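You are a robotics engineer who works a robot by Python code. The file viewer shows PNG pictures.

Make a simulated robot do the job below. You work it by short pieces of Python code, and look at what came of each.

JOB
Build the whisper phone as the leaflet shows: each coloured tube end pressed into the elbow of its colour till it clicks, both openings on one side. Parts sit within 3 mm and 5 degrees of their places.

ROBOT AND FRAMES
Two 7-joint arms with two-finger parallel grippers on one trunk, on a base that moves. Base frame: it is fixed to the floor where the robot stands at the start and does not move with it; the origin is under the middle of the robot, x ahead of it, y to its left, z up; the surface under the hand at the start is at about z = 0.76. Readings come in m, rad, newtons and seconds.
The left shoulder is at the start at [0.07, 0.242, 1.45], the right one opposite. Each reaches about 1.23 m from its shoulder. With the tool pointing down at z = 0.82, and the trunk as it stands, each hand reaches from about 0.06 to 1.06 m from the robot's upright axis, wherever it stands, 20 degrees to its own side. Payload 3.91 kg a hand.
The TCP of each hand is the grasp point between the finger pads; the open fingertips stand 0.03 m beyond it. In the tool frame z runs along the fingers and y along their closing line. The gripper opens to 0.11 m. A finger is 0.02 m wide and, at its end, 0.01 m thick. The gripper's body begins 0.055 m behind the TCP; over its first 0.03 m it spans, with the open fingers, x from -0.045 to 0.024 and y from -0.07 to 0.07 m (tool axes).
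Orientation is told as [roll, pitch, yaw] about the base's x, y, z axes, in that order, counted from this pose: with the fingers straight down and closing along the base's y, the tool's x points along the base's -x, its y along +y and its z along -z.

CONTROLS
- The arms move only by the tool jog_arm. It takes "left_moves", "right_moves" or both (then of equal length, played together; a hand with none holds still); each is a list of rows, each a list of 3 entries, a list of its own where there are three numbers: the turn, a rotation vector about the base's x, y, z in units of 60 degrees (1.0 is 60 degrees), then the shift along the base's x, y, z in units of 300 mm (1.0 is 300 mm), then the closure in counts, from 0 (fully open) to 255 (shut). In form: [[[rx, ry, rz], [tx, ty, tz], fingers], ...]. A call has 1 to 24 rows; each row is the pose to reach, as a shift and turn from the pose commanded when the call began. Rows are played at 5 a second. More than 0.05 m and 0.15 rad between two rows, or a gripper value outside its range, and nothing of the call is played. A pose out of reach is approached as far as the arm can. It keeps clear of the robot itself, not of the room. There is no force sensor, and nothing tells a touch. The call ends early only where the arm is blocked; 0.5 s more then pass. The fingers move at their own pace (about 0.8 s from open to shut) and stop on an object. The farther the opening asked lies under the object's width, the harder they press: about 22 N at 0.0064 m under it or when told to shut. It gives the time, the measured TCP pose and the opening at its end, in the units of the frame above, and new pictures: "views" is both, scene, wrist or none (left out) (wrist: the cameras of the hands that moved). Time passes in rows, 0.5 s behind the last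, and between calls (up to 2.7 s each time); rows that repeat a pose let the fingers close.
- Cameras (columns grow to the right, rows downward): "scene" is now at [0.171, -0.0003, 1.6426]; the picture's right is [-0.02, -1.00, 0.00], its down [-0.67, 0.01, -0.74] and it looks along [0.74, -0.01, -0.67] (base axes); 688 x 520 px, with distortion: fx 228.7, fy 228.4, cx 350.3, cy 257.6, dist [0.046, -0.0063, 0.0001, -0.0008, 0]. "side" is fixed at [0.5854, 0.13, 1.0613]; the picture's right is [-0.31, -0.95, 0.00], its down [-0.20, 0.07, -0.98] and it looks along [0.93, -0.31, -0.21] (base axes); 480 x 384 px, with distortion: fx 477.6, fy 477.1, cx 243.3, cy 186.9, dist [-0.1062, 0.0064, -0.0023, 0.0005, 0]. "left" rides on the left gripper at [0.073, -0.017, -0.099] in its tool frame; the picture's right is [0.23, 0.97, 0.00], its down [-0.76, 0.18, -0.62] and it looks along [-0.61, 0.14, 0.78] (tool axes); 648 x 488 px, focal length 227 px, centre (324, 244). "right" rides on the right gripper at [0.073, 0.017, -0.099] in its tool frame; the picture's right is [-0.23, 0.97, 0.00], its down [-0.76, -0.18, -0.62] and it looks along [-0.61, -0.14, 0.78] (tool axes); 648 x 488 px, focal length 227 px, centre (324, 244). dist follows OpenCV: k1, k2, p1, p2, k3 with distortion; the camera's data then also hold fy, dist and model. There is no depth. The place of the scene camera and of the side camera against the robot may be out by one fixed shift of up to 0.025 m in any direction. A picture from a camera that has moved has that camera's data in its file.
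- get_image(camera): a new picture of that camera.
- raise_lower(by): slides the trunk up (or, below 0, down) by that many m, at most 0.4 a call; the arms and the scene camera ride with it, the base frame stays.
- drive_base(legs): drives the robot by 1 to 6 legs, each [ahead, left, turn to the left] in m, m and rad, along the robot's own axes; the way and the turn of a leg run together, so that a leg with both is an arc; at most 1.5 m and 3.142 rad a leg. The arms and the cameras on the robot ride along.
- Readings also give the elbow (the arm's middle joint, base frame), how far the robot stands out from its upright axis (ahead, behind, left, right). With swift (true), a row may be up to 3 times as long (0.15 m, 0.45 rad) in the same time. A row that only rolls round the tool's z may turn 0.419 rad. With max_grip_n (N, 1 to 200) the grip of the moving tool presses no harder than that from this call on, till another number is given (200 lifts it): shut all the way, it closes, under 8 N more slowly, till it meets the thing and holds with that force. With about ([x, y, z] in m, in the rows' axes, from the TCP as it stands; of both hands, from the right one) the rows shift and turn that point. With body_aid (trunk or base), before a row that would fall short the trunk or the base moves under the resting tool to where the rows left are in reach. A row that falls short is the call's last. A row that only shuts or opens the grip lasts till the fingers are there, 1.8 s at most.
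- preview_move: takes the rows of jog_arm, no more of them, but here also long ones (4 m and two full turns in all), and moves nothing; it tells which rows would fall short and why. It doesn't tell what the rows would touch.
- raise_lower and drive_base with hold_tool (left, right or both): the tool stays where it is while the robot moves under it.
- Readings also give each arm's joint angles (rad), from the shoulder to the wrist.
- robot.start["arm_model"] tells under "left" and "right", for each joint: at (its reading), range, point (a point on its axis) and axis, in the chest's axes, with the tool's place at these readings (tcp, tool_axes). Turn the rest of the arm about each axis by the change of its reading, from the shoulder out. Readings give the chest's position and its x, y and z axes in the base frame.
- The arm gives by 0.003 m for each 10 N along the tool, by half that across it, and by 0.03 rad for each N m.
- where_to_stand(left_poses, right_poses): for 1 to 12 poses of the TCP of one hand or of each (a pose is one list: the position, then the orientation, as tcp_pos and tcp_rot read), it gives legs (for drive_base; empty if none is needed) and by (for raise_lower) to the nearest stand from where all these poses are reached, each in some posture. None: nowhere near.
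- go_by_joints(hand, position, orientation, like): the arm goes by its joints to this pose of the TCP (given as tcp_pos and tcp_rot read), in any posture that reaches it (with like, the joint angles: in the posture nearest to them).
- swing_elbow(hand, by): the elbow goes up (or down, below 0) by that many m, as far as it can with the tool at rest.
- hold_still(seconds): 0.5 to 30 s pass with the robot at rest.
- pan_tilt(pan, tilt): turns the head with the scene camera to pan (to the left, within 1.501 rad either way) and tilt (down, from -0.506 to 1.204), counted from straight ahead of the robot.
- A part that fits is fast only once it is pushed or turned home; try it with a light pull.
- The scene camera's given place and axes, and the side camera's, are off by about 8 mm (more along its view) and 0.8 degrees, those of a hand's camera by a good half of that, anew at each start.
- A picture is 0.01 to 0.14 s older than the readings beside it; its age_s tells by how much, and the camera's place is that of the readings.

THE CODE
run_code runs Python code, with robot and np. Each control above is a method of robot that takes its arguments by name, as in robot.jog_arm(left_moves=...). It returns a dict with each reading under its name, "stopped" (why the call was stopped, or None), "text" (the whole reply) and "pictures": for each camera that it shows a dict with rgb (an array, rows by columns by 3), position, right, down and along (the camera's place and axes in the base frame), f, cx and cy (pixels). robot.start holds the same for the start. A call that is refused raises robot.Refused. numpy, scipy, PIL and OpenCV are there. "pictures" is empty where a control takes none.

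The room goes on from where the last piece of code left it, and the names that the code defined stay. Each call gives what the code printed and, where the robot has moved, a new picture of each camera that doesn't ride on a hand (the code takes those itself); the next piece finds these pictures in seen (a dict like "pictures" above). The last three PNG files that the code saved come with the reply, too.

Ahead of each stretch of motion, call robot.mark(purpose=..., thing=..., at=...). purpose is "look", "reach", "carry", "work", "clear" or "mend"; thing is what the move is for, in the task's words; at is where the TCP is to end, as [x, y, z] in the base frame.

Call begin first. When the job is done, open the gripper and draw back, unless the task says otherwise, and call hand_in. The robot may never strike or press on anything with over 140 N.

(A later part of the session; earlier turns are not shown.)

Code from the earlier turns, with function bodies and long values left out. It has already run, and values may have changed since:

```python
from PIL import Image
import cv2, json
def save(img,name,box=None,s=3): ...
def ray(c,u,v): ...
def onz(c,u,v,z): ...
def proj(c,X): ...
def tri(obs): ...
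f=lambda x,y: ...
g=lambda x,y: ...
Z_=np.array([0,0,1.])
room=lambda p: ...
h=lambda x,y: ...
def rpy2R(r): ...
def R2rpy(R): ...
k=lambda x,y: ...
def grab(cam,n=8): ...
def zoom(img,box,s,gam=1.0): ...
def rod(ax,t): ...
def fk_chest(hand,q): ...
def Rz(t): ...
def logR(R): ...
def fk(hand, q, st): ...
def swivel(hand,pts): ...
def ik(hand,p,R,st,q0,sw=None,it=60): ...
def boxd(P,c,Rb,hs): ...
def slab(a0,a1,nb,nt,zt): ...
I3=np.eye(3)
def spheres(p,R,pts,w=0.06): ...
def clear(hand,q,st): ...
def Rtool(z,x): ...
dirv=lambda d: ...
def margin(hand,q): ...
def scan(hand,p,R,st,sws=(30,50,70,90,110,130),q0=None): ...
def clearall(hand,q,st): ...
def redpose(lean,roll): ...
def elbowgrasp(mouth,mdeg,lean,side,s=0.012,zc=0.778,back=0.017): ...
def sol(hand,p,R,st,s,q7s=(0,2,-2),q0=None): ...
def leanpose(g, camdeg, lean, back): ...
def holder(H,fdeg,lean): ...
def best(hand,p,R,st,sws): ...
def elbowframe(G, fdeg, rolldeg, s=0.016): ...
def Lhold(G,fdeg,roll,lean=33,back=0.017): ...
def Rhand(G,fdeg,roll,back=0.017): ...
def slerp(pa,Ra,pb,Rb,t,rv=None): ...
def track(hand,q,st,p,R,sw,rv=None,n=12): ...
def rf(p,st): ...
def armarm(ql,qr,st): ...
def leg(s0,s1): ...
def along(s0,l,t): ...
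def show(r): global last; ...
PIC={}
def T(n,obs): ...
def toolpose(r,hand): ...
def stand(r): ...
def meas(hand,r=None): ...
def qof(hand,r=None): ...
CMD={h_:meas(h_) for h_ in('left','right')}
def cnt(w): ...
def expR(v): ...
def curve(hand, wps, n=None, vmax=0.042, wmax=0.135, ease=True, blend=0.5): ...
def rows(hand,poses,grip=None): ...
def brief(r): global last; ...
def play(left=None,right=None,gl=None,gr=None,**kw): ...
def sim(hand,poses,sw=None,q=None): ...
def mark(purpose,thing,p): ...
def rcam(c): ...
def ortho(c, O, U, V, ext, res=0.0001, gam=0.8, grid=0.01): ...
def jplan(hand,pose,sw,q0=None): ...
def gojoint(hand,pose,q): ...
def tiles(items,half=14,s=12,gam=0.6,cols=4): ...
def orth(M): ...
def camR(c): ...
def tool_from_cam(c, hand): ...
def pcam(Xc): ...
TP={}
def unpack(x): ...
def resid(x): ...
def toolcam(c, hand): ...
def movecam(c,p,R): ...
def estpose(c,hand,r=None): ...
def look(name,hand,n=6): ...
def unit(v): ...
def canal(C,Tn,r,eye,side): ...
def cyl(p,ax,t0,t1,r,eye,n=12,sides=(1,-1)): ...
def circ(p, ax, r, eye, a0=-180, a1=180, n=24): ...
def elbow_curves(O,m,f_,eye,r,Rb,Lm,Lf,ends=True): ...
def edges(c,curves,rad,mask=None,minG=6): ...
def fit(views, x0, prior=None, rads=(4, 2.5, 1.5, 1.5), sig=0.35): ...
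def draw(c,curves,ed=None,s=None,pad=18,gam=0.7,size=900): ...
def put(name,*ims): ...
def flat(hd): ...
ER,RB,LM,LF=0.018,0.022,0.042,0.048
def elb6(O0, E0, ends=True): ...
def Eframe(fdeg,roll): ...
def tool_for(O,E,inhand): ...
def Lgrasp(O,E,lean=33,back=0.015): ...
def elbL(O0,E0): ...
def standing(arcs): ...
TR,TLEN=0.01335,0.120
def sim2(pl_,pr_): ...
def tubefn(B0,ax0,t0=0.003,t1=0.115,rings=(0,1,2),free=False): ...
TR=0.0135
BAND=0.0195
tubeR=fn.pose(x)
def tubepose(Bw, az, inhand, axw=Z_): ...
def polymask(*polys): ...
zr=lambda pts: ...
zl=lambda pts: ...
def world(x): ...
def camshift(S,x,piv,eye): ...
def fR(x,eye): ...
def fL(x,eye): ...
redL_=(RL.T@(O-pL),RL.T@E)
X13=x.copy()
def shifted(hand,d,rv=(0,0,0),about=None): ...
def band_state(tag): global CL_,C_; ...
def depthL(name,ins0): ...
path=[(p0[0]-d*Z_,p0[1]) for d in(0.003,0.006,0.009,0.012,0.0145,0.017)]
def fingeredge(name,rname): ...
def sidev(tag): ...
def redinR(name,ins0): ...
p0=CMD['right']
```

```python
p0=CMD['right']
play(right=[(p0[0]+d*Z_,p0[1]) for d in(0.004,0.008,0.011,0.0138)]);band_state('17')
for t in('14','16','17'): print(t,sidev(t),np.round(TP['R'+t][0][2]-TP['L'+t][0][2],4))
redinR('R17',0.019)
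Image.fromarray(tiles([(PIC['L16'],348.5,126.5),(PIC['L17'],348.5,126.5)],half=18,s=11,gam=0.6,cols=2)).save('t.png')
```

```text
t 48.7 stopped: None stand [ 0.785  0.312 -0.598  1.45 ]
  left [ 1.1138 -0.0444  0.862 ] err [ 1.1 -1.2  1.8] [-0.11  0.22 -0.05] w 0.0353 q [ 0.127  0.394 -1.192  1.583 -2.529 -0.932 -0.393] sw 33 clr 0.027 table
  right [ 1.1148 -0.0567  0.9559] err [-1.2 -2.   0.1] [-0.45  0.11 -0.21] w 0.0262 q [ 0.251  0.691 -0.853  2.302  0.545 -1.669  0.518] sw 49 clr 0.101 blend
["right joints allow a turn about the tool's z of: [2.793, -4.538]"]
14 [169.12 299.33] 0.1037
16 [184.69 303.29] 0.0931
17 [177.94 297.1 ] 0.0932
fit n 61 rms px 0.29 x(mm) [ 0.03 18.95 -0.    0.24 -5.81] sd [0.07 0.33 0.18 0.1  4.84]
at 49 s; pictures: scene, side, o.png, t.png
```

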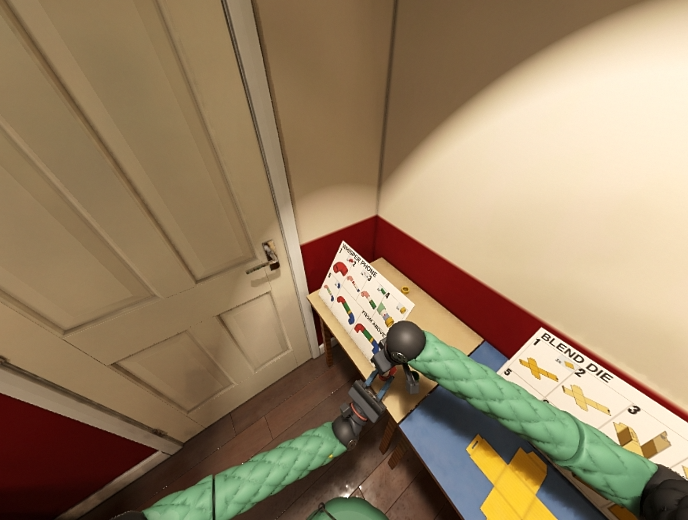

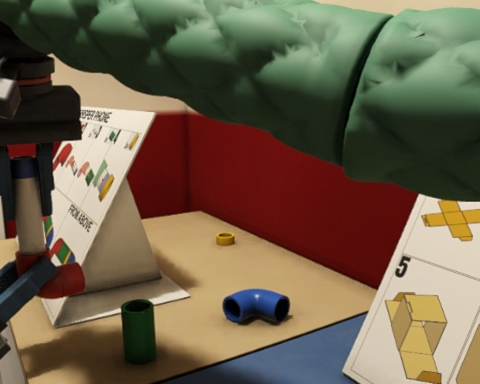

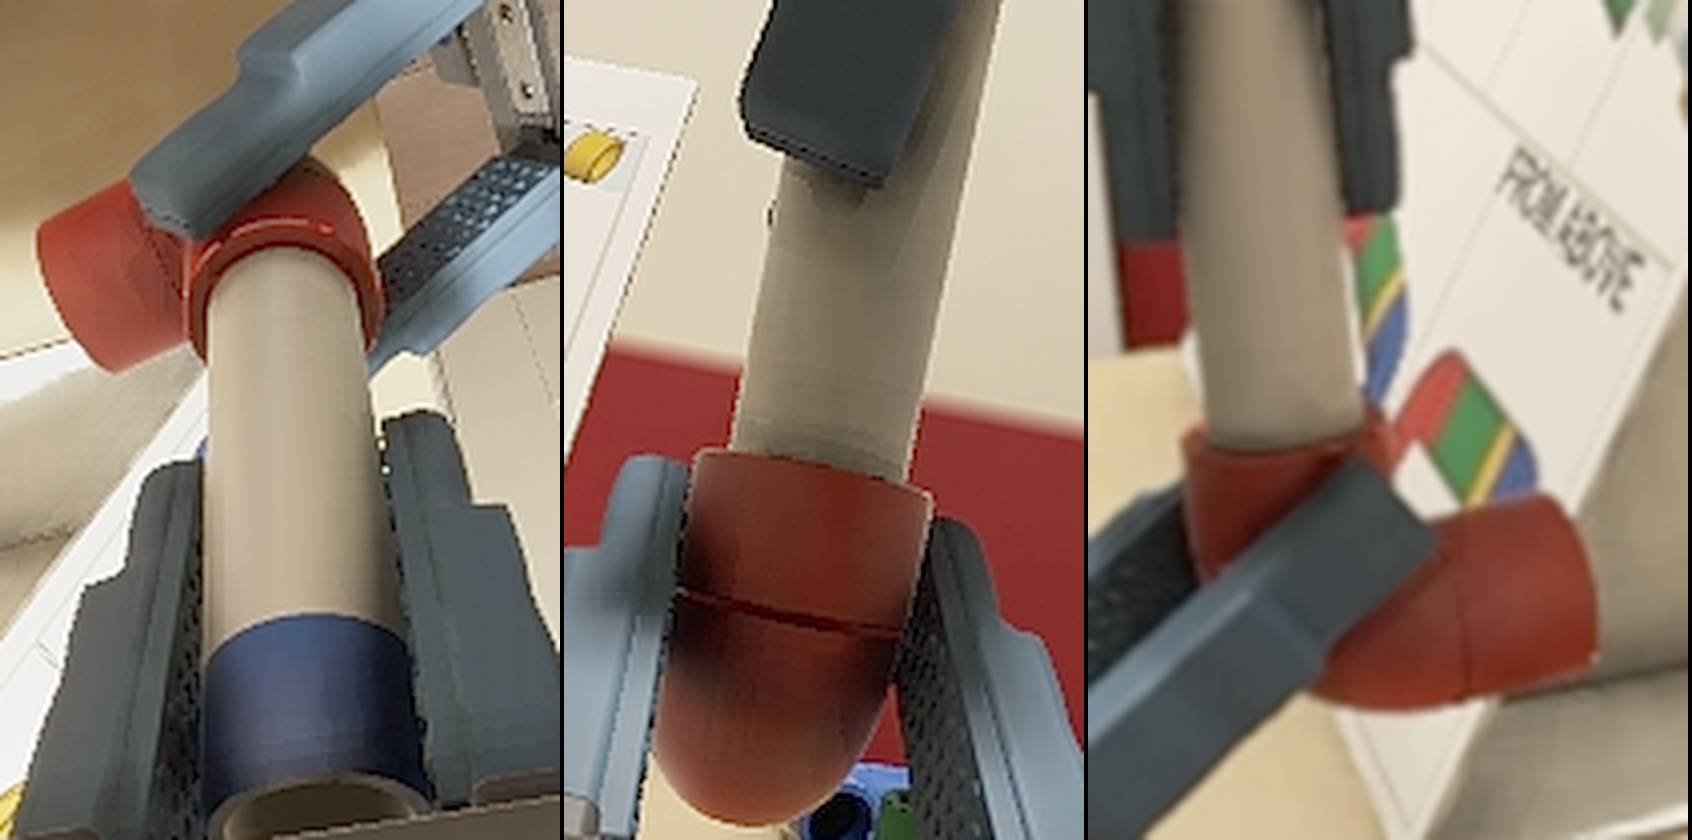

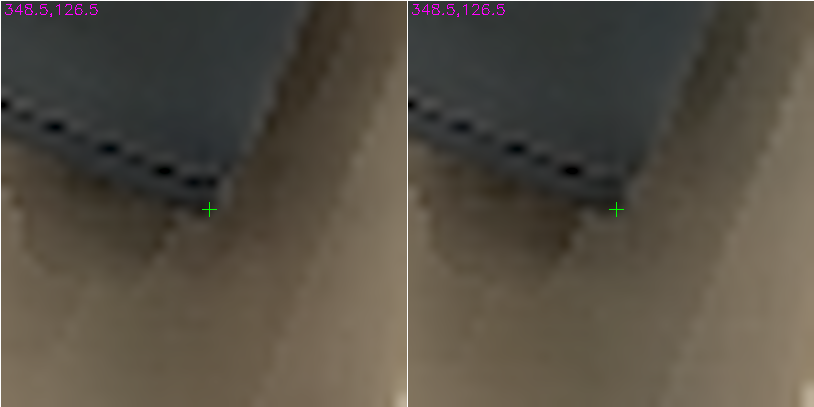

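```python
SL=0.062
def sleevegrasp(az,lean):
    p,R=leanpose((1.067,-0.1529,0.76+SL-0.018),az,lean,0.012);return p,R
p0,R0_=CMD['right']
for az,ln in((205,0),(205,6),(205,12)):
    GG=sleevegrasp(az,ln)
    path=curve('right',[(p0+[-0.05,-0.012,0.0],R0_),(GG[0]+[-0.012,0.0,0.09],GG[1]),(GG[0]+[0,0,0.045],GG[1]),GG],vmax=0.028,blend=0.4)
    q=sim('right',path)
    hov=(GG[0]+[0.048,0.096,0.235],GG[1]);sv=CMD['right'];CMD['right']=GG
    p2=curve('right',[(GG[0]+[0,0,0.2],GG[1]),hov]);CMD['right']=sv
    sim('right',p2,q=q)
def tubeclear(path,top=0.986):
    # least distance of hand boxes to the held assembly's tube and open leg
    Pt=np.r_[[[1.1145,-0.0565,z] for z in np.linspace(0.85,top,30)],[[1.1145+0.174*t,-0.0565-0.985*t,0.843] for t in(0.02,0.035,0.048)]];rr=np.r_[np.full(30,0.014),np.full(3,0.019)]
    out=[]
    for p,R in path:
        L=(Pt-p)@R;d=[boxd(L,np.array([0,0,-0.085]),I3,np.array([.024,.063,.03])),boxd(L,np.array([-.03,0,-0.085]),I3,np.array([.015,.03,.03]))]
        d+=[boxd(L,np.array([0,s*0.038,-0.012]),I3,np.array([.0125,.009,.043])) for s in(1,-1)]
        out.append(round(float((np.min(d,0)-rr).min()),3))
    return out
GG=sleevegrasp(205,6)
path=curve('right',[(p0+[-0.055,-0.006,0.0],R0_),(GG[0]+[-0.012,0.0,0.09],GG[1]),(GG[0]+[0,0,0.045],GG[1]),GG],vmax=0.028,blend=0.4)
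print(tubeclear(path));print(np.round([p for p,R in path],3))
```

```text
sim 10 rows; clr 0.045 leaf margin 0.18 arm-arm 0.082 sw 66 [ 0.28  0.83 -0.97  2.02  0.69 -1.47 -0.06]
sim 9 rows; clr 0.044 leaf margin 0.06 arm-arm 0.093 sw 53 [ 0.5   0.68 -0.92  2.33  0.89 -1.95  0.21]
sim 10 rows; clr 0.055 leaf margin 0.18 arm-arm 0.087 sw 67 [ 0.24  0.86 -0.94  2.04  0.69 -1.35 -0.08]
sim 9 rows; clr 0.053 leaf margin 0.15 arm-arm 0.097 sw 54 [ 0.47  0.72 -0.9   2.36  0.87 -1.83  0.19]
sim 10 rows; clr 0.065 leaf margin 0.18 arm-arm 0.091 sw 69 [ 0.2   0.89 -0.91  2.05  0.71 -1.22 -0.1 ]
sim 9 rows; clr 0.063 leaf margin 0.13 arm-arm 0.101 sw 56 [ 0.44  0.76 -0.88  2.39  0.85 -1.71  0.18]
[0.014, 0.015, 0.017, 0.016, 0.028, 0.043, 0.044, 0.042, 0.037, 0.028]
[[ 1.104 -0.056  0.956]
 [ 1.081 -0.06   0.955]
 [ 1.062 -0.077  0.947]
 [ 1.058 -0.1    0.934]
 [ 1.056 -0.124  0.922]
 [ 1.056 -0.145  0.904]
 [ 1.061 -0.153  0.878]
 [ 1.065 -0.153  0.851]
 [ 1.066 -0.153  0.828]
 [ 1.066 -0.153  0.816]]
at 49 s; pictures: none, as the robot has not moved
```

```python
mark('reach','green sleeve',GG[0])
play(right=[CMD['right']]+path,gr=cnt(0.058))
C18=look('R18','right');CL18=look('L18','left');PIC['D18']=grab('side',8)
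T18=toolcam(PIC['R18'],'right');p,R=TP['R18']
def sleevefn(B0,ax0,L,r=0.018,t1=None,top=True,free=False):
    e1=unit(np.cross(ax0,[0,1.,0.01]));e2=np.cross(ax0,e1)
    def fn(x,eye):
        B=B0+x[:3];ax=unit(ax0+x[3]*e1+x[4]*e2);LL=L+(x[5] if free else 0)
        S=cyl(B,ax,0.002,t1 or LL-0.002,r,eye,16)+circ(B,ax,r,eye,-65,65,16)
        if top: S+=circ(B+LL*ax,ax,r,eye,115,245,16)
        return S
    fn.pose=lambda x:(B0+x[:3],unit(ax0+x[3]*e1+x[4]*e2))
    return fn
fn=sleevefn(R.T@(np.array([1.067,-0.1529,0.76])-p),R.T@Z_,SL,free=True)
x,ED=fit([(T18,fn,None)],np.zeros(6),prior=[.003,.003,.001,.004,.004,.001],rads=(5,3,2,1.5))
B,ax=fn.pose(x);print(B,ax,'axis at tool z=0.012',B+ax*(0.012-B[2])/ax[2])
put('o.png',draw(T18,fn(x,T18['position']),ED[0],size=800,pad=50),zoom(CL18['f32'],(230,0,480,300),3,0.8))
```

```text
t 51.7 stopped: None stand [ 0.784  0.312 -0.598  1.45 ]
  left [ 1.1132 -0.0453  0.8609] err [ 0.5 -2.1  0.7] [ 0.05 -0.07 -0.13] w 0.0353 q [ 0.127  0.396 -1.194  1.58  -2.532 -0.93  -0.394] sw 34 clr 0.026 table
  right [ 1.0656 -0.1529  0.8163] err [-0.3  0.5  0.4] [ 0.03 -0.07 -0.2 ] w 0.0582 q [ 0.232  0.867 -0.929  2.054  0.689 -1.351 -0.072] sw 67 clr 0.06 leaf
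["right joints allow a turn about the tool's z of: [4.014, -3.665]"]
fit n 69 rms px 0.2 x(mm) [-0.12 -0.29  0.42 -2.39 -2.73 -0.13] sd [0.15 0.08 0.44 3.54 1.9  0.35]
[ 0.0038868  -0.00084872  0.05650399] [-0.10905345  0.00392142 -0.99402815] axis at tool z=0.012 [-0.00099567 -0.00067315  0.012     ]
at 52 s; pictures: scene, side, o.png
```

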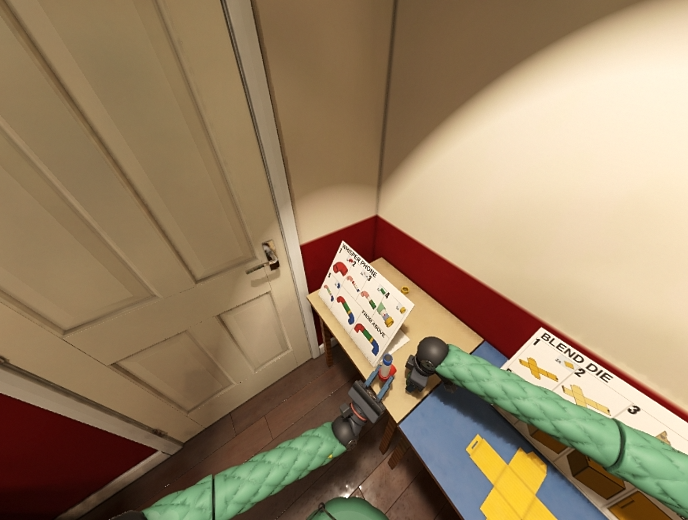

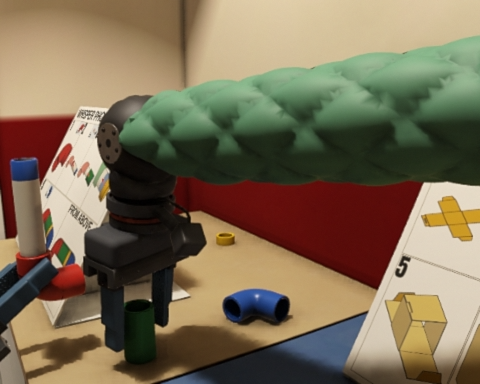

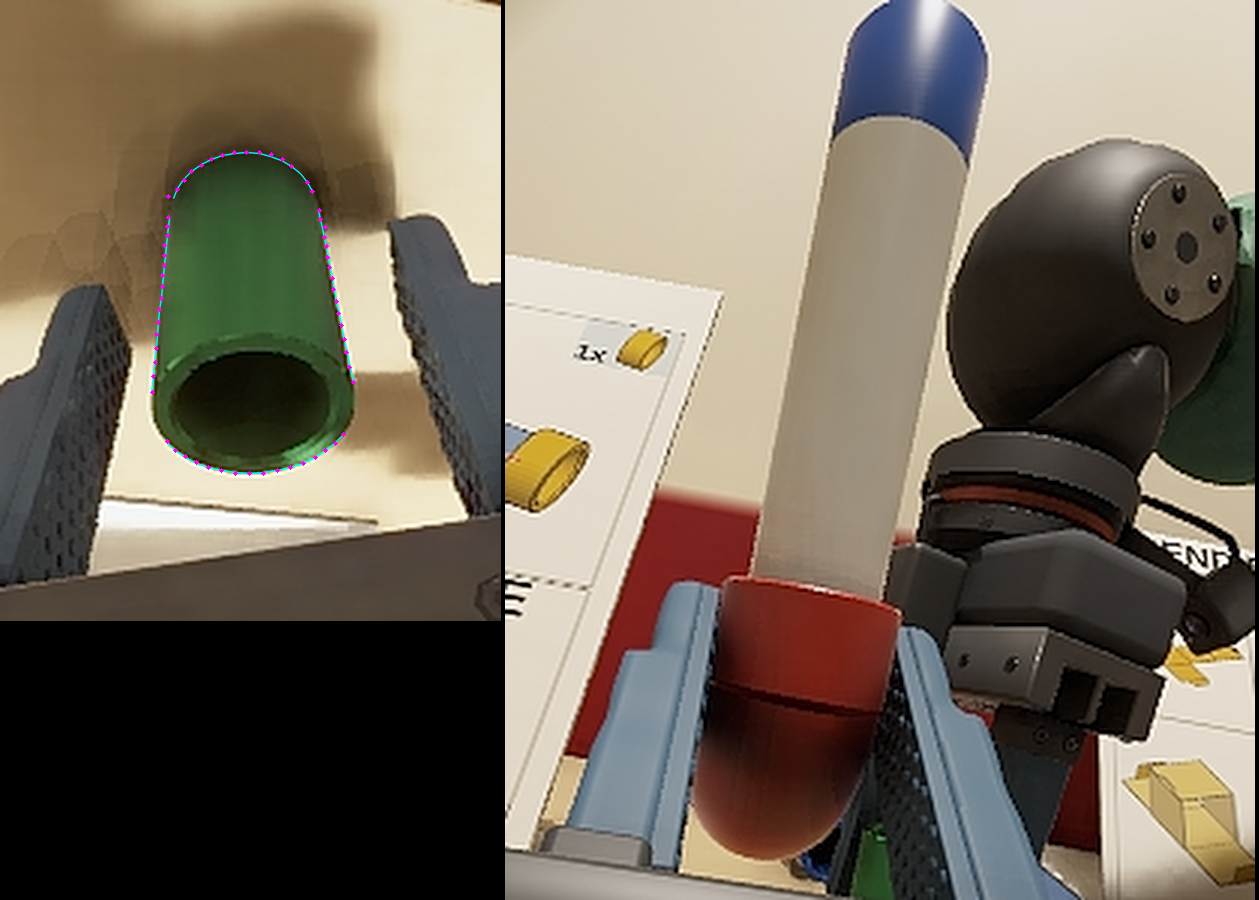

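```python
play(right=[CMD['right']],gr=255)
C19=look('R19','right');CL19=look('L19','left');PIC['D19']=grab('side',8)
T19=toolcam(PIC['R19'],'right')
fn=sleevefn(B,ax,SL,t1=0.022)
x,ED=fit([(T19,fn,None)],np.zeros(5),prior=[.002,.002,.0005,.01,.01]);slR=fn.pose(x);print(slR)
TL=toolcam(PIC['L19'],'left');m=redL_[1][:,0];Mo=redL_[0]+LM*m;print(Mo,m)
e1=unit(np.cross(m,[0,1.,0]));e2=np.cross(m,e1)
def ft(x,eye):
    M_=Mo+x[:3];ax=unit(m+x[3]*e1+x[4]*e2);Tp=M_+x[5]*ax
    return cyl(M_,ax,0.012,0.097,TR,eye,30)+circ(Tp-BAND*ax,ax,TR,eye,-65,65,16)+circ(Tp,ax,TR,eye,35,70,6)+circ(Tp,ax,TR,eye,-70,-35,6)+circ(M_,ax,ER,eye,-75,75,16)
x2,ED2=fit([(TL,ft,None)],[0,0,0,0,0,0.1008],prior=[.002,.002,.002,.01,.01,.002])
asmL=(Mo+x2[:3],unit(m+x2[3]*e1+x2[4]*e2),x2[5]);pL,RL=TP['L19'];print('mouth',pL+RL@asmL[0],'axis',RL@asmL[1],'top',pL+RL@(asmL[0]+asmL[1]*asmL[2]))
for t in('15','16','17'):
    pR,RR=TP['R'+t];pL_,RL_=TP['L'+t];print(t,'top by right hand',pR+RR@(tubeR[0]+TLEN*tubeR[1]),'by left',pL_+RL_@(asmL[0]+asmL[1]*asmL[2]))
put('o.png',draw(T19,fn(x,T19['position']),ED[0],size=800,pad=40),draw(TL,ft(x2,TL['position']),ED2[0],size=1000))
```

```text
t 52.7 stopped: None stand [ 0.784  0.312 -0.598  1.45 ]
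  left [ 1.1131 -0.0452  0.8609] err [ 0.4 -2.   0.7] [ 0.05 -0.07 -0.13] w 0.0353 q [ 0.127  0.396 -1.194  1.58  -2.532 -0.93  -0.394] sw 34 clr 0.026 table
  right [ 1.0655 -0.1525  0.8168] err [-0.4  0.9  0.9] [-0.07  0.14  0.09] w 0.0353 q [ 0.236  0.867 -0.932  2.056  0.688 -1.358 -0.075] sw 67 clr 0.059 leaf
["right joints allow a turn about the tool's z of: [4.014, -3.665]"]
fit n 69 rms px 0.26 x(mm) [-0.19  0.96  0.13 11.47  0.41] sd [0.11 0.07 0.26 6.66 3.3 ]
(array([0.00369847, 0.00011045, 0.05663693]), array([-0.0976479 ,  0.00352832, -0.99521477]))
[0.01392474 0.00083072 0.0242448 ] [ 0.84561777 -0.00570534  0.53375841]
fit n 107 rms px 0.27 x(mm) [ -0.69  -0.85   0.84  18.9   -3.56 102.14] sd [0.15 0.09 0.41 4.14 1.21 0.22]
mouth [ 1.11552757 -0.05886901  0.88508141] axis [-0.00471279 -0.01300947  0.99990427] top [ 1.1150462  -0.06019781  0.98721249]
15 top by right hand [ 1.11513154 -0.05483368  0.98260353] by left [ 1.11555331 -0.05861772  0.98406652]
16 top by right hand [ 1.1135792  -0.05545571  0.98151421] by left [ 1.11527512 -0.05826286  0.98235299]
17 top by right hand [ 1.11491669 -0.05630105  0.98863958] by left [ 1.116826   -0.05885218  0.98950604]
at 53 s; pictures: scene, side, o.png
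```

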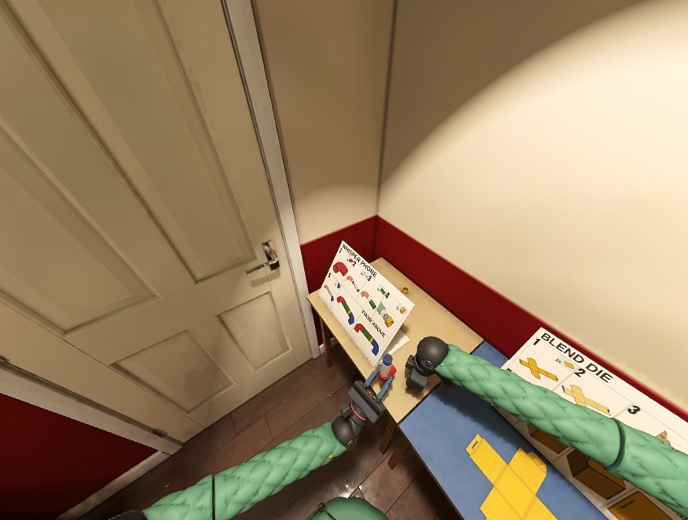

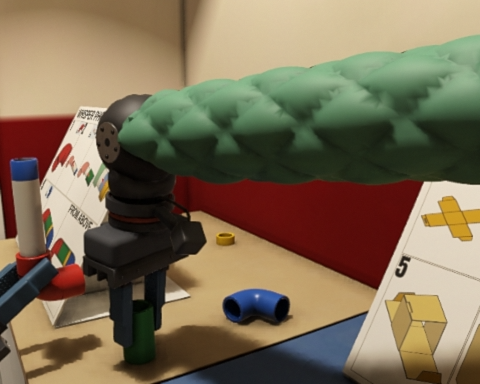

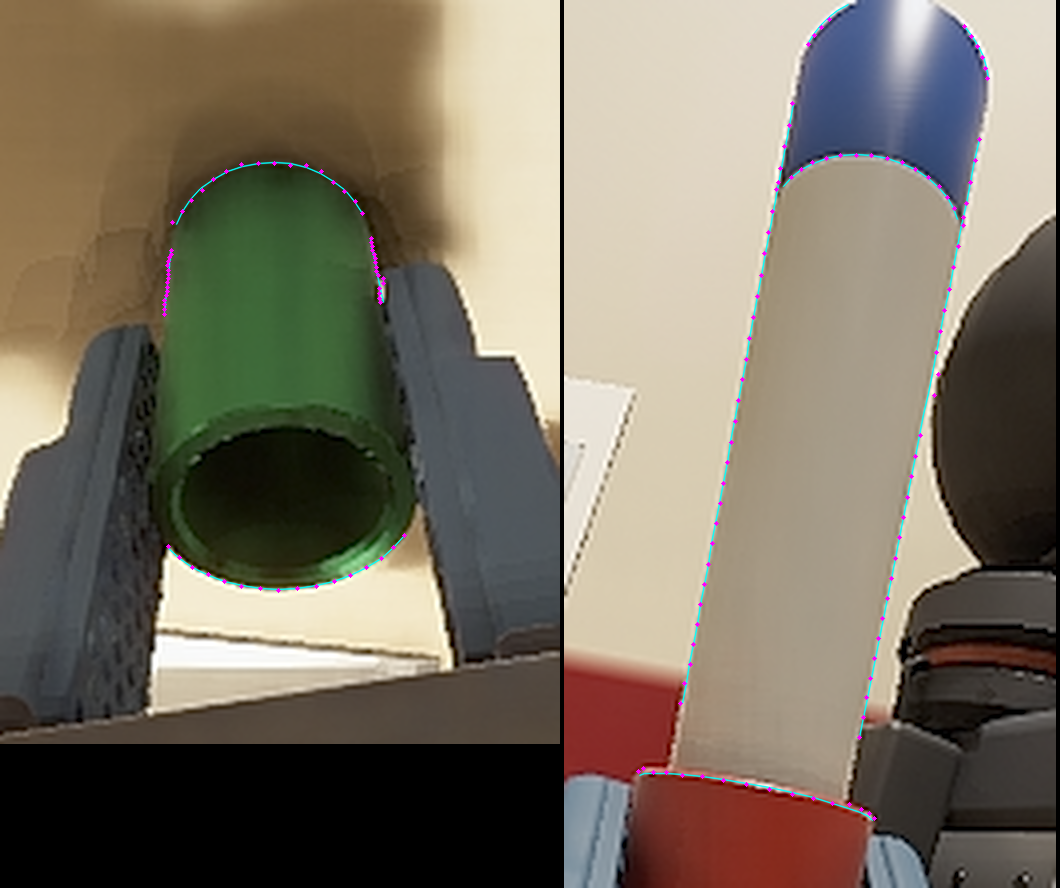

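```python
slR=(slR[0],unit(slR[1]*0.4+ax*0.6))
TOP=np.array([1.1145,-0.0565,0.986])
HS=tubepose(TOP+0.007*Z_,205,slR)
path=curve('right',[tubepose(np.array([1.064,-0.153,0.90]),205,slR),tubepose(np.array([1.075,-0.125,0.995]),205,slR),tubepose(TOP+[-0.012,-0.02,0.022],205,slR),HS],vmax=0.036,blend=0.3)
sim('right',path);print(tubeclear(path));print([np.round(p+R@slR[0]-TOP,3).tolist() for p,R in path])
print(robot.preview_move(right_moves=rows('right',path))['text'])
mark('carry','green sleeve (onto the tube)',HS[0])
play(right=path)
C20=look('R20','right');CL20=look('L20','left');PIC['D20']=grab('side',8)
put('o.png',zoom(C20['f32'],(240,60,400,290),4,0.6),zoom(CL20['f32'],(300,0,430,230),4,0.6),zoom(PIC['D20']['f32'],(0,80,80,230),6,0.6))
```

```text
sim 11 rows; clr 0.055 leaf margin 0.13 arm-arm 0.098 sw 55 [ 0.47  0.72 -0.9   2.36  0.87 -1.83  0.19]
[0.039, 0.041, 0.044, 0.047, 0.053, 0.053, 0.045, 0.041, 0.034, 0.033, 0.03]
[[-0.047, -0.096, -0.212], [-0.048, -0.096, -0.184], [-0.049, -0.096, -0.151], [-0.05, -0.096, -0.118], [-0.049, -0.094, -0.085], [-0.047, -0.087, -0.053], [-0.043, -0.078, -0.022], [-0.035, -0.061, 0.005], [-0.02, -0.035, 0.016], [-0.006, -0.011, 0.015], [0.0, 0.0, 0.007]]
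every row is in reach
t 55.4 stopped: None stand [ 0.785  0.311 -0.598  1.449]
  left [ 1.1127 -0.0456  0.8611] err [ 0.  -2.4  0.9] [ 0.06 -0.1  -0.06] w 0.0353 q [ 0.127  0.396 -1.194  1.583 -2.532 -0.929 -0.396] sw 33 clr 0.025 table
  right [ 1.1118 -0.0587  1.0489] err [-0.8 -0.9 -0.8] [ 0.14 -0.14  0.15] w 0.0353 q [ 0.529  0.761 -0.956  2.382  0.895 -1.791  0.234] sw 58 clr 0.068 blend
["right joints allow a turn about the tool's z of: [2.967, -3.491]"]
at 55 s; pictures: scene, side, o.png
```

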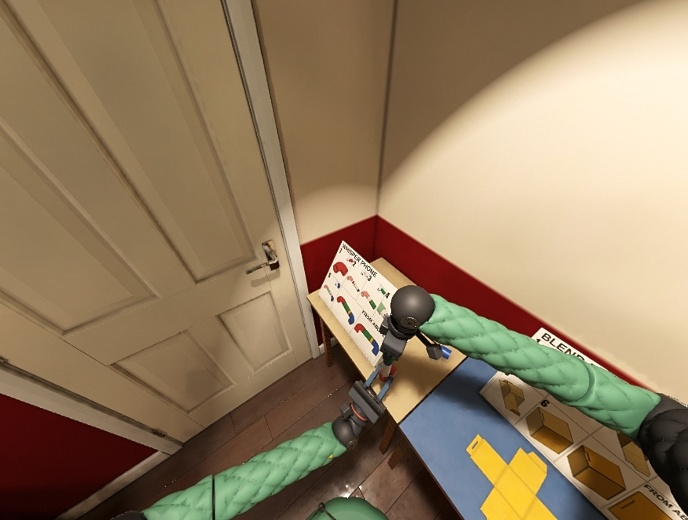

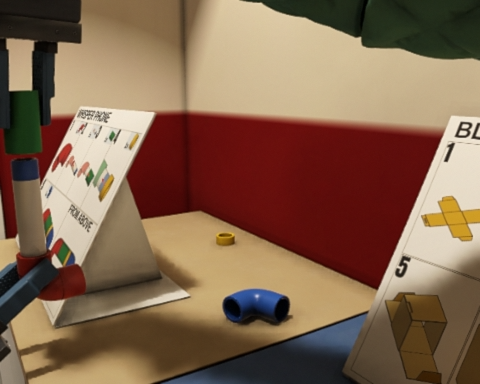

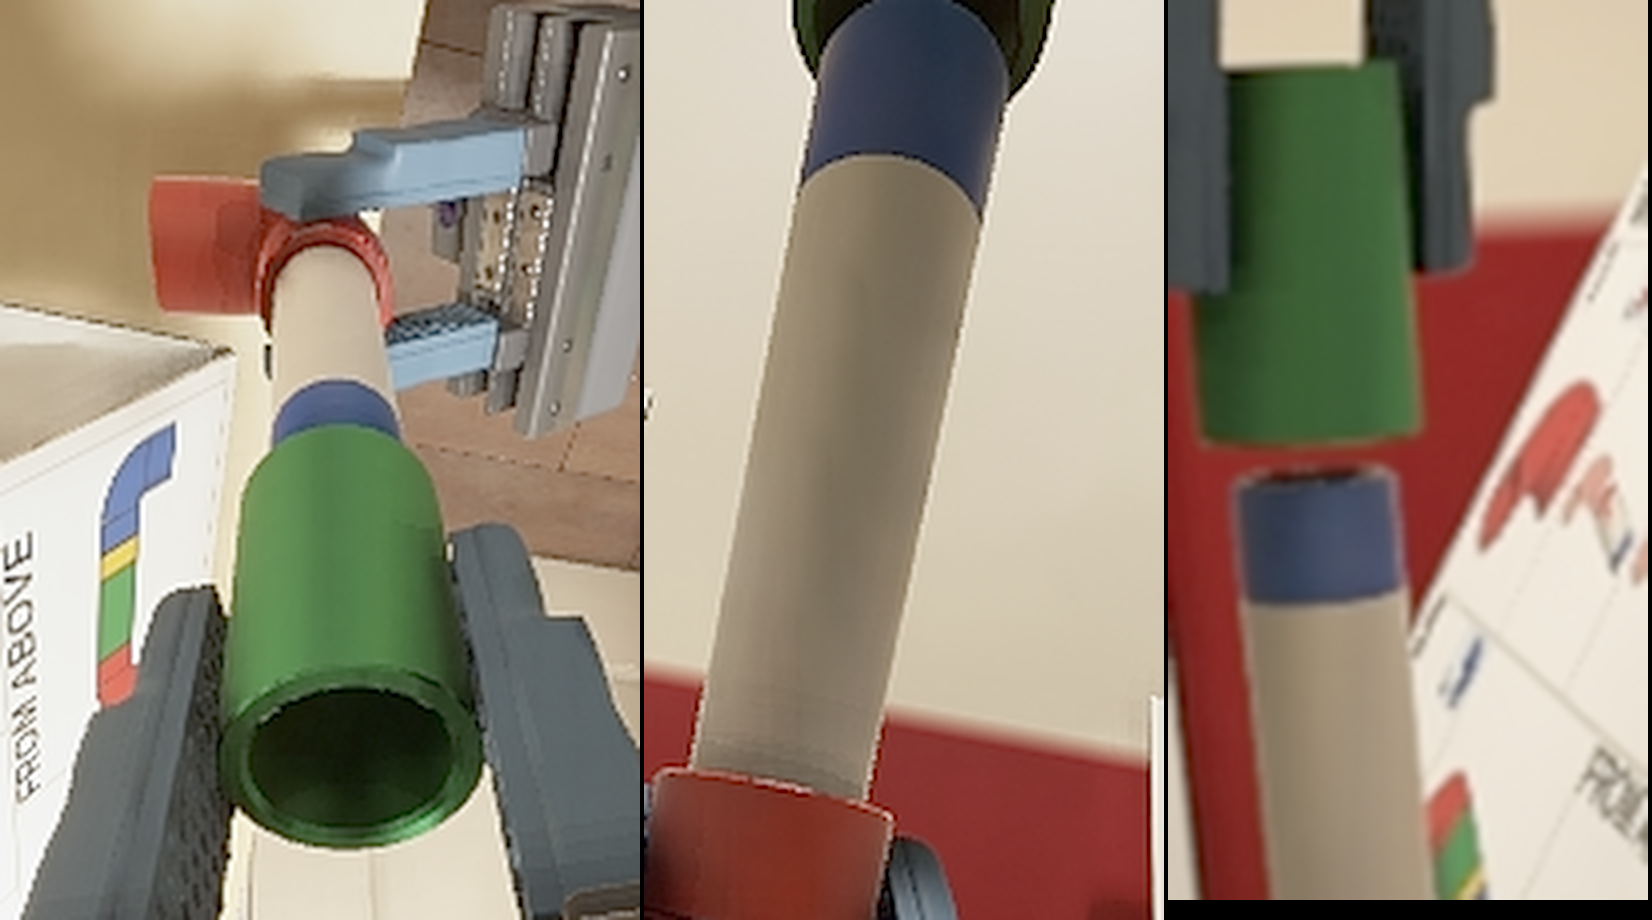

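```python
def sidecam(name):
    c=rcam(PIC[name]);c['cx']-=0.5;c['cy']-=0.5;return c
def threadfit(CR,CL,CD,Tp0,ta0,B0,ba0,L,sd0=np.zeros(6),tubelen=0.09,rr=0.018,sil=0.022,showim=True):
    def W(x): return Tp0+x[:3],unit(ta0+[x[3],x[4],0]),B0+x[5:8],unit(ba0+[x[8],x[9],0])
    def fR(x,eye):
        Tp,ta,B,ba=W(x)
        S=cyl(Tp,ta,-tubelen,-0.012,TR,eye,16)+circ(Tp-BAND*ta,ta,TR,eye,-65,65,14)
        S+=circ(B,ba,rr,eye,-75,75,18)+circ(B+L*ba,ba,rr,eye,120,240,14)
        if sil: S+=cyl(B,ba,0.001,sil,rr,eye,8)
        return S
    def fL(x,eye):
        Tp,ta,B,ba=W(x)
        S=cyl(Tp,ta,-tubelen,-0.012,TR,eye,20)+circ(Tp-BAND*ta,ta,TR,eye,-65,65,14)+circ(B,ba,rr,eye,92,118,8)+circ(B,ba,rr,eye,-118,-92,8)
        return camshift(S,x[10:16],Tp0,eye)
    def fD(x,eye):
        Tp,ta,B,ba=W(x)
        S=cyl(Tp,ta,-tubelen,-0.002,TR,eye,24)+circ(Tp-BAND*ta,ta,TR,eye,-60,60,10)+circ(B,ba,rr,eye,-60,60,10)+circ(Tp,ta,TR,eye,125,235,8)
        if sil: S+=cyl(B,ba,0.002,sil,rr,eye,10)
        return camshift(S,x[16:22],Tp0,eye)
    x0=np.zeros(22);x0[16:]=sd0
    V=[(CR,fR,None),(CL,fL,None)]+([(CD,fD,None)] if CD is not None else [])
    x,ED=fit(V,x0,prior=[.003]*3+[.008]*2+[.001]*3+[.004]*2+[.002]*3+[.004]*3+[.008]*3+[.015]*3,rads=(4,2.5,1.5,1.2))
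    Tp,ta,B,ba=W(x);gap=(B-Tp)@ta
    print('top',np.round(Tp,4),'ta',np.round(ta,4),'B',np.round(B,4),'ba',np.round(ba,4),'gap',round(gap*1e3,1),'offset',np.round((B-Tp-gap*ta)*1e3,2))
    if showim: put('o.png',*[draw(c,fn(x,c['position']),e,size=900,gam=0.6,pad=12) for (c,fn,_),e in zip(V,ED)])
    return W(x),x
CD=sidecam('D20');print(proj(CD,[TOP,TOP-0.0195*Z_]))
pR,RR=TP['R20']
(Tp,ta,Bs,ba),x=threadfit(C20,CL20,CD,TOP+[0,-0.001,0],Z_,pR+RR@slR[0],RR@slR[1],SL,sd0=np.array([0,0.005,0.002,0,0,0]))
```

```text
[[ 29.57223593 162.14917424]
 [ 31.28483925 180.91085706]]
fit n 280 rms px 0.24 x(mm) [-0.66  1.35 -1.55 -6.53  8.74  0.7   0.19 -0.67 -0.26 -1.2   0.7  -3.54
  3.01 -3.54  0.2   0.09  3.5   4.62  4.47 12.86 18.67 -0.51] sd [ 0.12  0.1   0.22  2.98  2.03  0.11  0.06  0.19  3.62  2.63  0.12  0.38
  0.32  3.37  2.63  4.    1.47  0.16  0.29  2.    7.33 14.97]
top [ 1.1138 -0.0561  0.9845] ta [-0.0065  0.0087  0.9999] B [ 1.1147 -0.0565  0.9922] ba [-0.0031 -0.0042  1.    ] gap 7.7 offset [ 0.93 -0.38  0.01]
at 55 s; pictures: o.png
```

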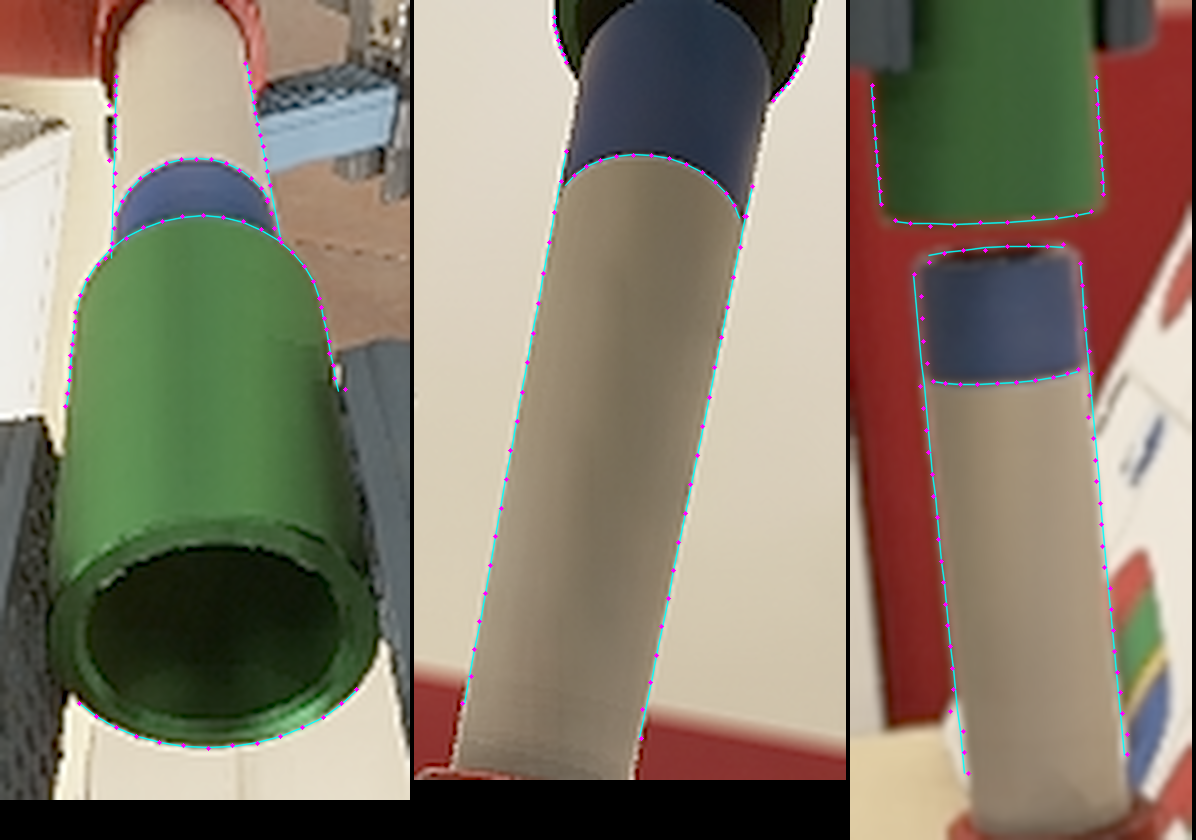

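```python
SD0=x[16:22].copy()
off=Bs-Tp-((Bs-Tp)@ta)*ta;tav=unit(ta*0.7+0.3*Z_)
base=shifted('right',-off,np.cross(ba,tav)*0.8,Bs)
mark('work','green sleeve (slide it down the tube)',base[0]-0.107*tav)
play(right=[(base[0]-d*tav,base[1]) for d in(0.002,0.006,0.010,0.014,0.018)])
def state(tag):
    global C_,CL_
    C_=look('R'+tag,'right');CL_=look('L'+tag,'left');PIC['D'+tag]=grab('side',6)
    put('o.png',zoom(C_['f32'],(240,60,400,290),4,0.6),zoom(CL_['f32'],(280,0,430,290),3,0.6),zoom(PIC['D'+tag]['f32'],(0,90,100,320),4,0.6))
state('21');print(sidev('20'),sidev('21'))
```

```text
t 56.7 stopped: None stand [ 0.785  0.311 -0.598  1.449]
  left [ 1.1132 -0.0453  0.8609] err [ 0.5 -2.1  0.7] [0.1  0.   0.03] w 0.0353 q [ 0.127  0.396 -1.192  1.581 -2.532 -0.929 -0.396] sw 34 clr 0.025 table
  right [ 1.1106 -0.058   1.0316] err [-1.1 -1.  -0.1] [-0.05 -0.13  0.03] w 0.0353 q [ 0.513  0.761 -0.977  2.365  0.853 -1.77   0.223] sw 58 clr 0.069 blend
["right joints allow a turn about the tool's z of: [2.967, -3.491]"]
[180.11 299.34] [180.1  299.32]
at 57 s; pictures: scene, side, o.png
```

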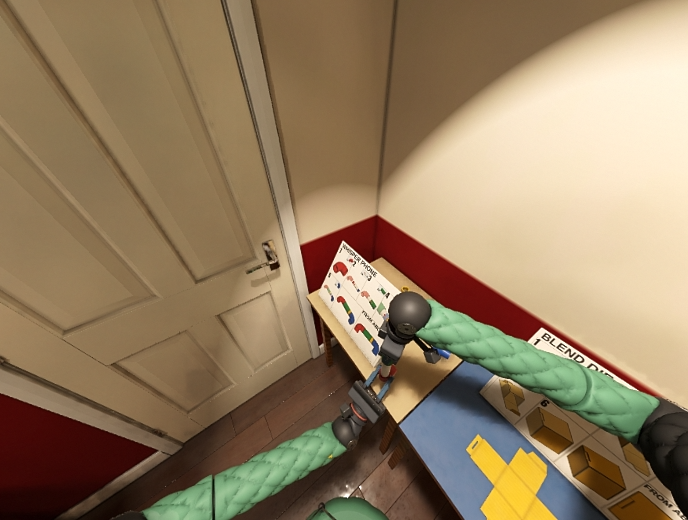

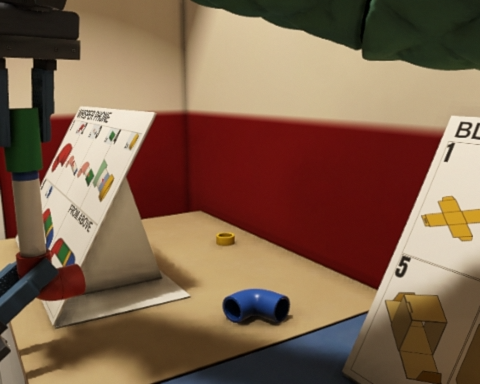

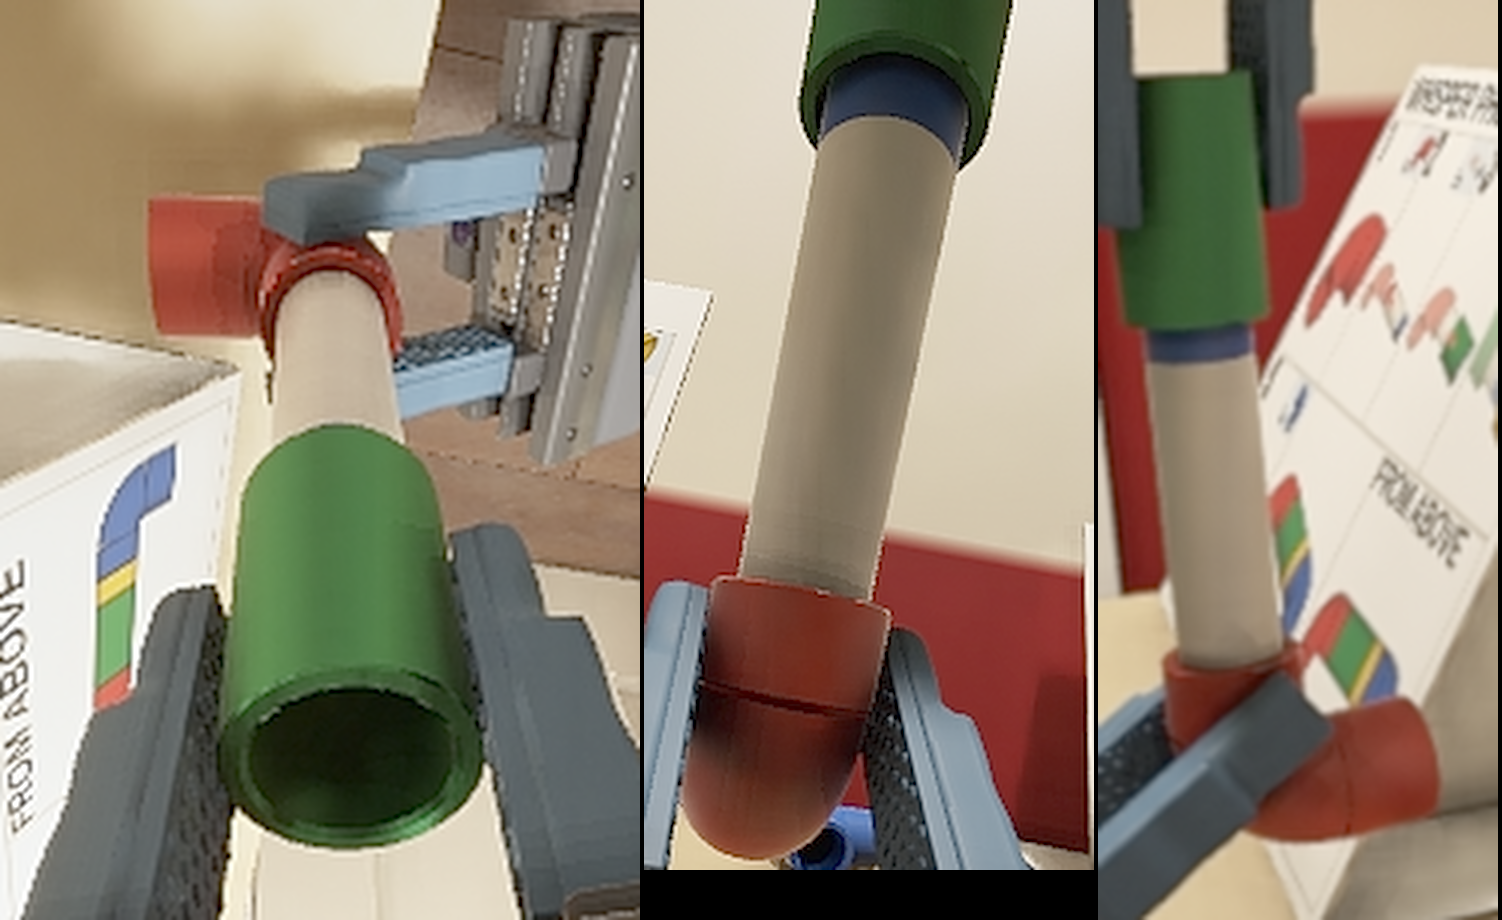

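```python
p0=CMD['right']
play(right=[(p0[0]-d*tav,p0[1]) for d in(0.006,0.018,0.032,0.046,0.060,0.072,0.081,0.086,0.089,0.092)])
state('22');print(sidev('21'),sidev('22'))
```

```text
t 59.0 stopped: None stand [ 0.785  0.311 -0.598  1.449]
  left [ 1.1131 -0.0447  0.8592] err [ 0.4 -1.5 -1. ] [ 0.25  0.12 -0.  ] w 0.0353 q [ 0.127  0.396 -1.192  1.581 -2.531 -0.929 -0.394] sw 34 clr 0.025 table
  right [ 1.1121 -0.0577  0.9403] err [ 0.  -0.2  0.6] [-0.   -0.24  0.03] w 0.0353 q [ 0.429  0.766 -1.042  2.255  0.728 -1.623  0.159] sw 59 clr 0.075 blend
["right joints allow a turn about the tool's z of: [3.665, -4.014]"]
[180.1  299.32] [180.92 300.07]
at 59 s; pictures: scene, side, o.png
```

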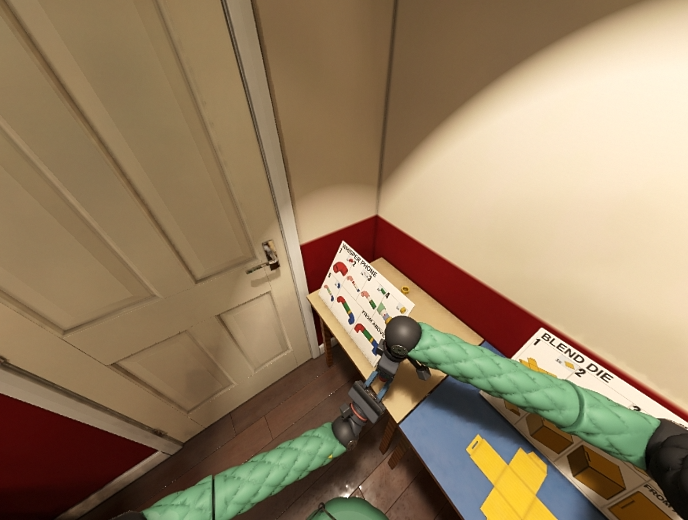

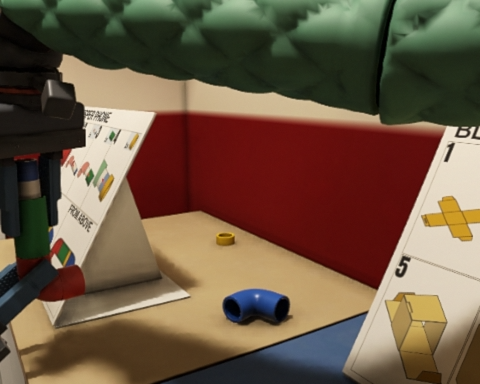

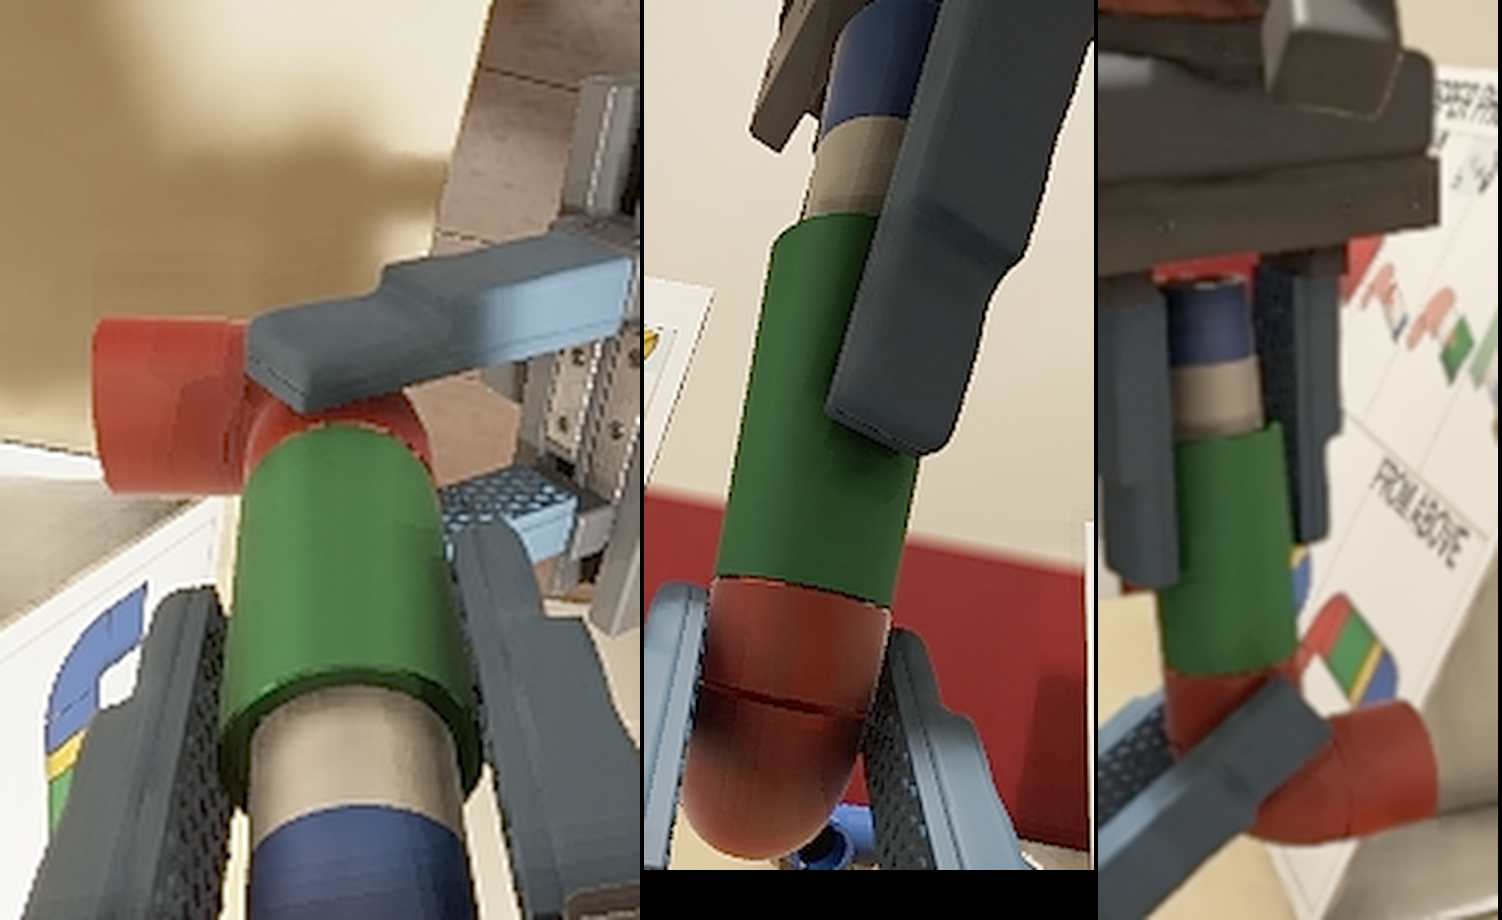

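```python
RINGP=np.array([1.3775,-0.4355,0.76]);RLEN=0.017
def ringgrasp(c,az=112,lean=6): return leanpose(np.array([c[0],c[1],0.7705]),az,lean,0.0225)
GY=ringgrasp(RINGP);print(GY[0])
p0,R0_=CMD['right']
pre=(GY[0]+[-0.004,0.002,0.04],GY[1])
path=curve('right',[(p0+0.06*dirv(205)+[0,0,0.004],R0_),leanpose((1.04,-0.29,0.945),175,5,0),leanpose((1.14,-0.375,0.935),155,4,0),leanpose((1.32,-0.42,0.885),120,6,0),pre],vmax=0.04,blend=0.45)
for sw in(None,45,60): sim('right',path,sw)
print(tubeclear(path));print(np.round([p for p,R in path],3).tolist())
st=stand(last);q=qof('right')
for p,R in path:
    q,e=ik('right',p,R,st,q);c=clearall('right',q,st);print(round(np.degrees(swivel('right',fk('right',q,st)[2]))),c['leaf'],c['wall'],c['blend'],end=' | ')
print(robot.preview_move(right_moves=rows('right',path))['text'])
```

```text
[ 1.37661897 -0.43331937  0.79287674]
sim 18 rows; clr 0.03 wall margin 0.23 arm-arm 0.125 sw 49 [ 0.71  0.42 -0.76  1.11  0.65 -1.44  0.99]
sim 18 rows; clr 0.03 wall margin 0.23 arm-arm 0.125 sw 45 [ 0.68  0.39 -0.68  1.11  0.59 -1.46  0.96]
sim 18 rows; clr 0.03 wall margin 0.23 arm-arm 0.125 sw 60 [ 0.79  0.48 -0.95  1.11  0.8  -1.37  1.07]
[-0.002, 0.005, 0.028, 0.059, 0.083, 0.11, 0.136, 0.16, 0.178, 0.198, 0.22, 0.243, 0.269, 0.297, 0.325, 0.342, 0.349, 0.354]
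[[1.096, -0.065, 0.941], [1.072, -0.086, 0.943], [1.056, -0.121, 0.944], [1.051, -0.159, 0.944], [1.048, -0.198, 0.944], [1.045, -0.237, 0.945], [1.048, -0.275, 0.944], [1.066, -0.31, 0.942], [1.094, -0.336, 0.94], [1.125, -0.359, 0.936], [1.159, -0.377, 0.929], [1.195, -0.389, 0.92], [1.231, -0.398, 0.91], [1.268, -0.407, 0.899], [1.303, -0.416, 0.886], [1.336, -0.423, 0.867], [1.36, -0.429, 0.845], [1.373, -0.431, 0.833]]
61 0.084 0.113 0.075 | 64 0.084 0.102 0.075 | 68 0.081 0.09 0.081 | 71 0.077 0.082 0.089 | 74 0.082 0.075 0.098 | 76 0.09 0.07 0.108 | 77 0.084 0.067 0.113 | 76 0.07 0.066 0.107 | 73 0.06 0.068 0.094 | 70 0.065 0.071 0.083 | 67 0.082 0.063 0.074 | 63 0.092 0.054 0.069 | 60 0.083 0.048 0.069 | 57 0.086 0.043 0.071 | 54 0.092 0.038 0.076 | 52 0.101 0.034 0.085 | 50 0.089 0.031 0.097 | 49 0.082 0.03 0.105 | every row is in reach
at 59 s; pictures: scene, side
```

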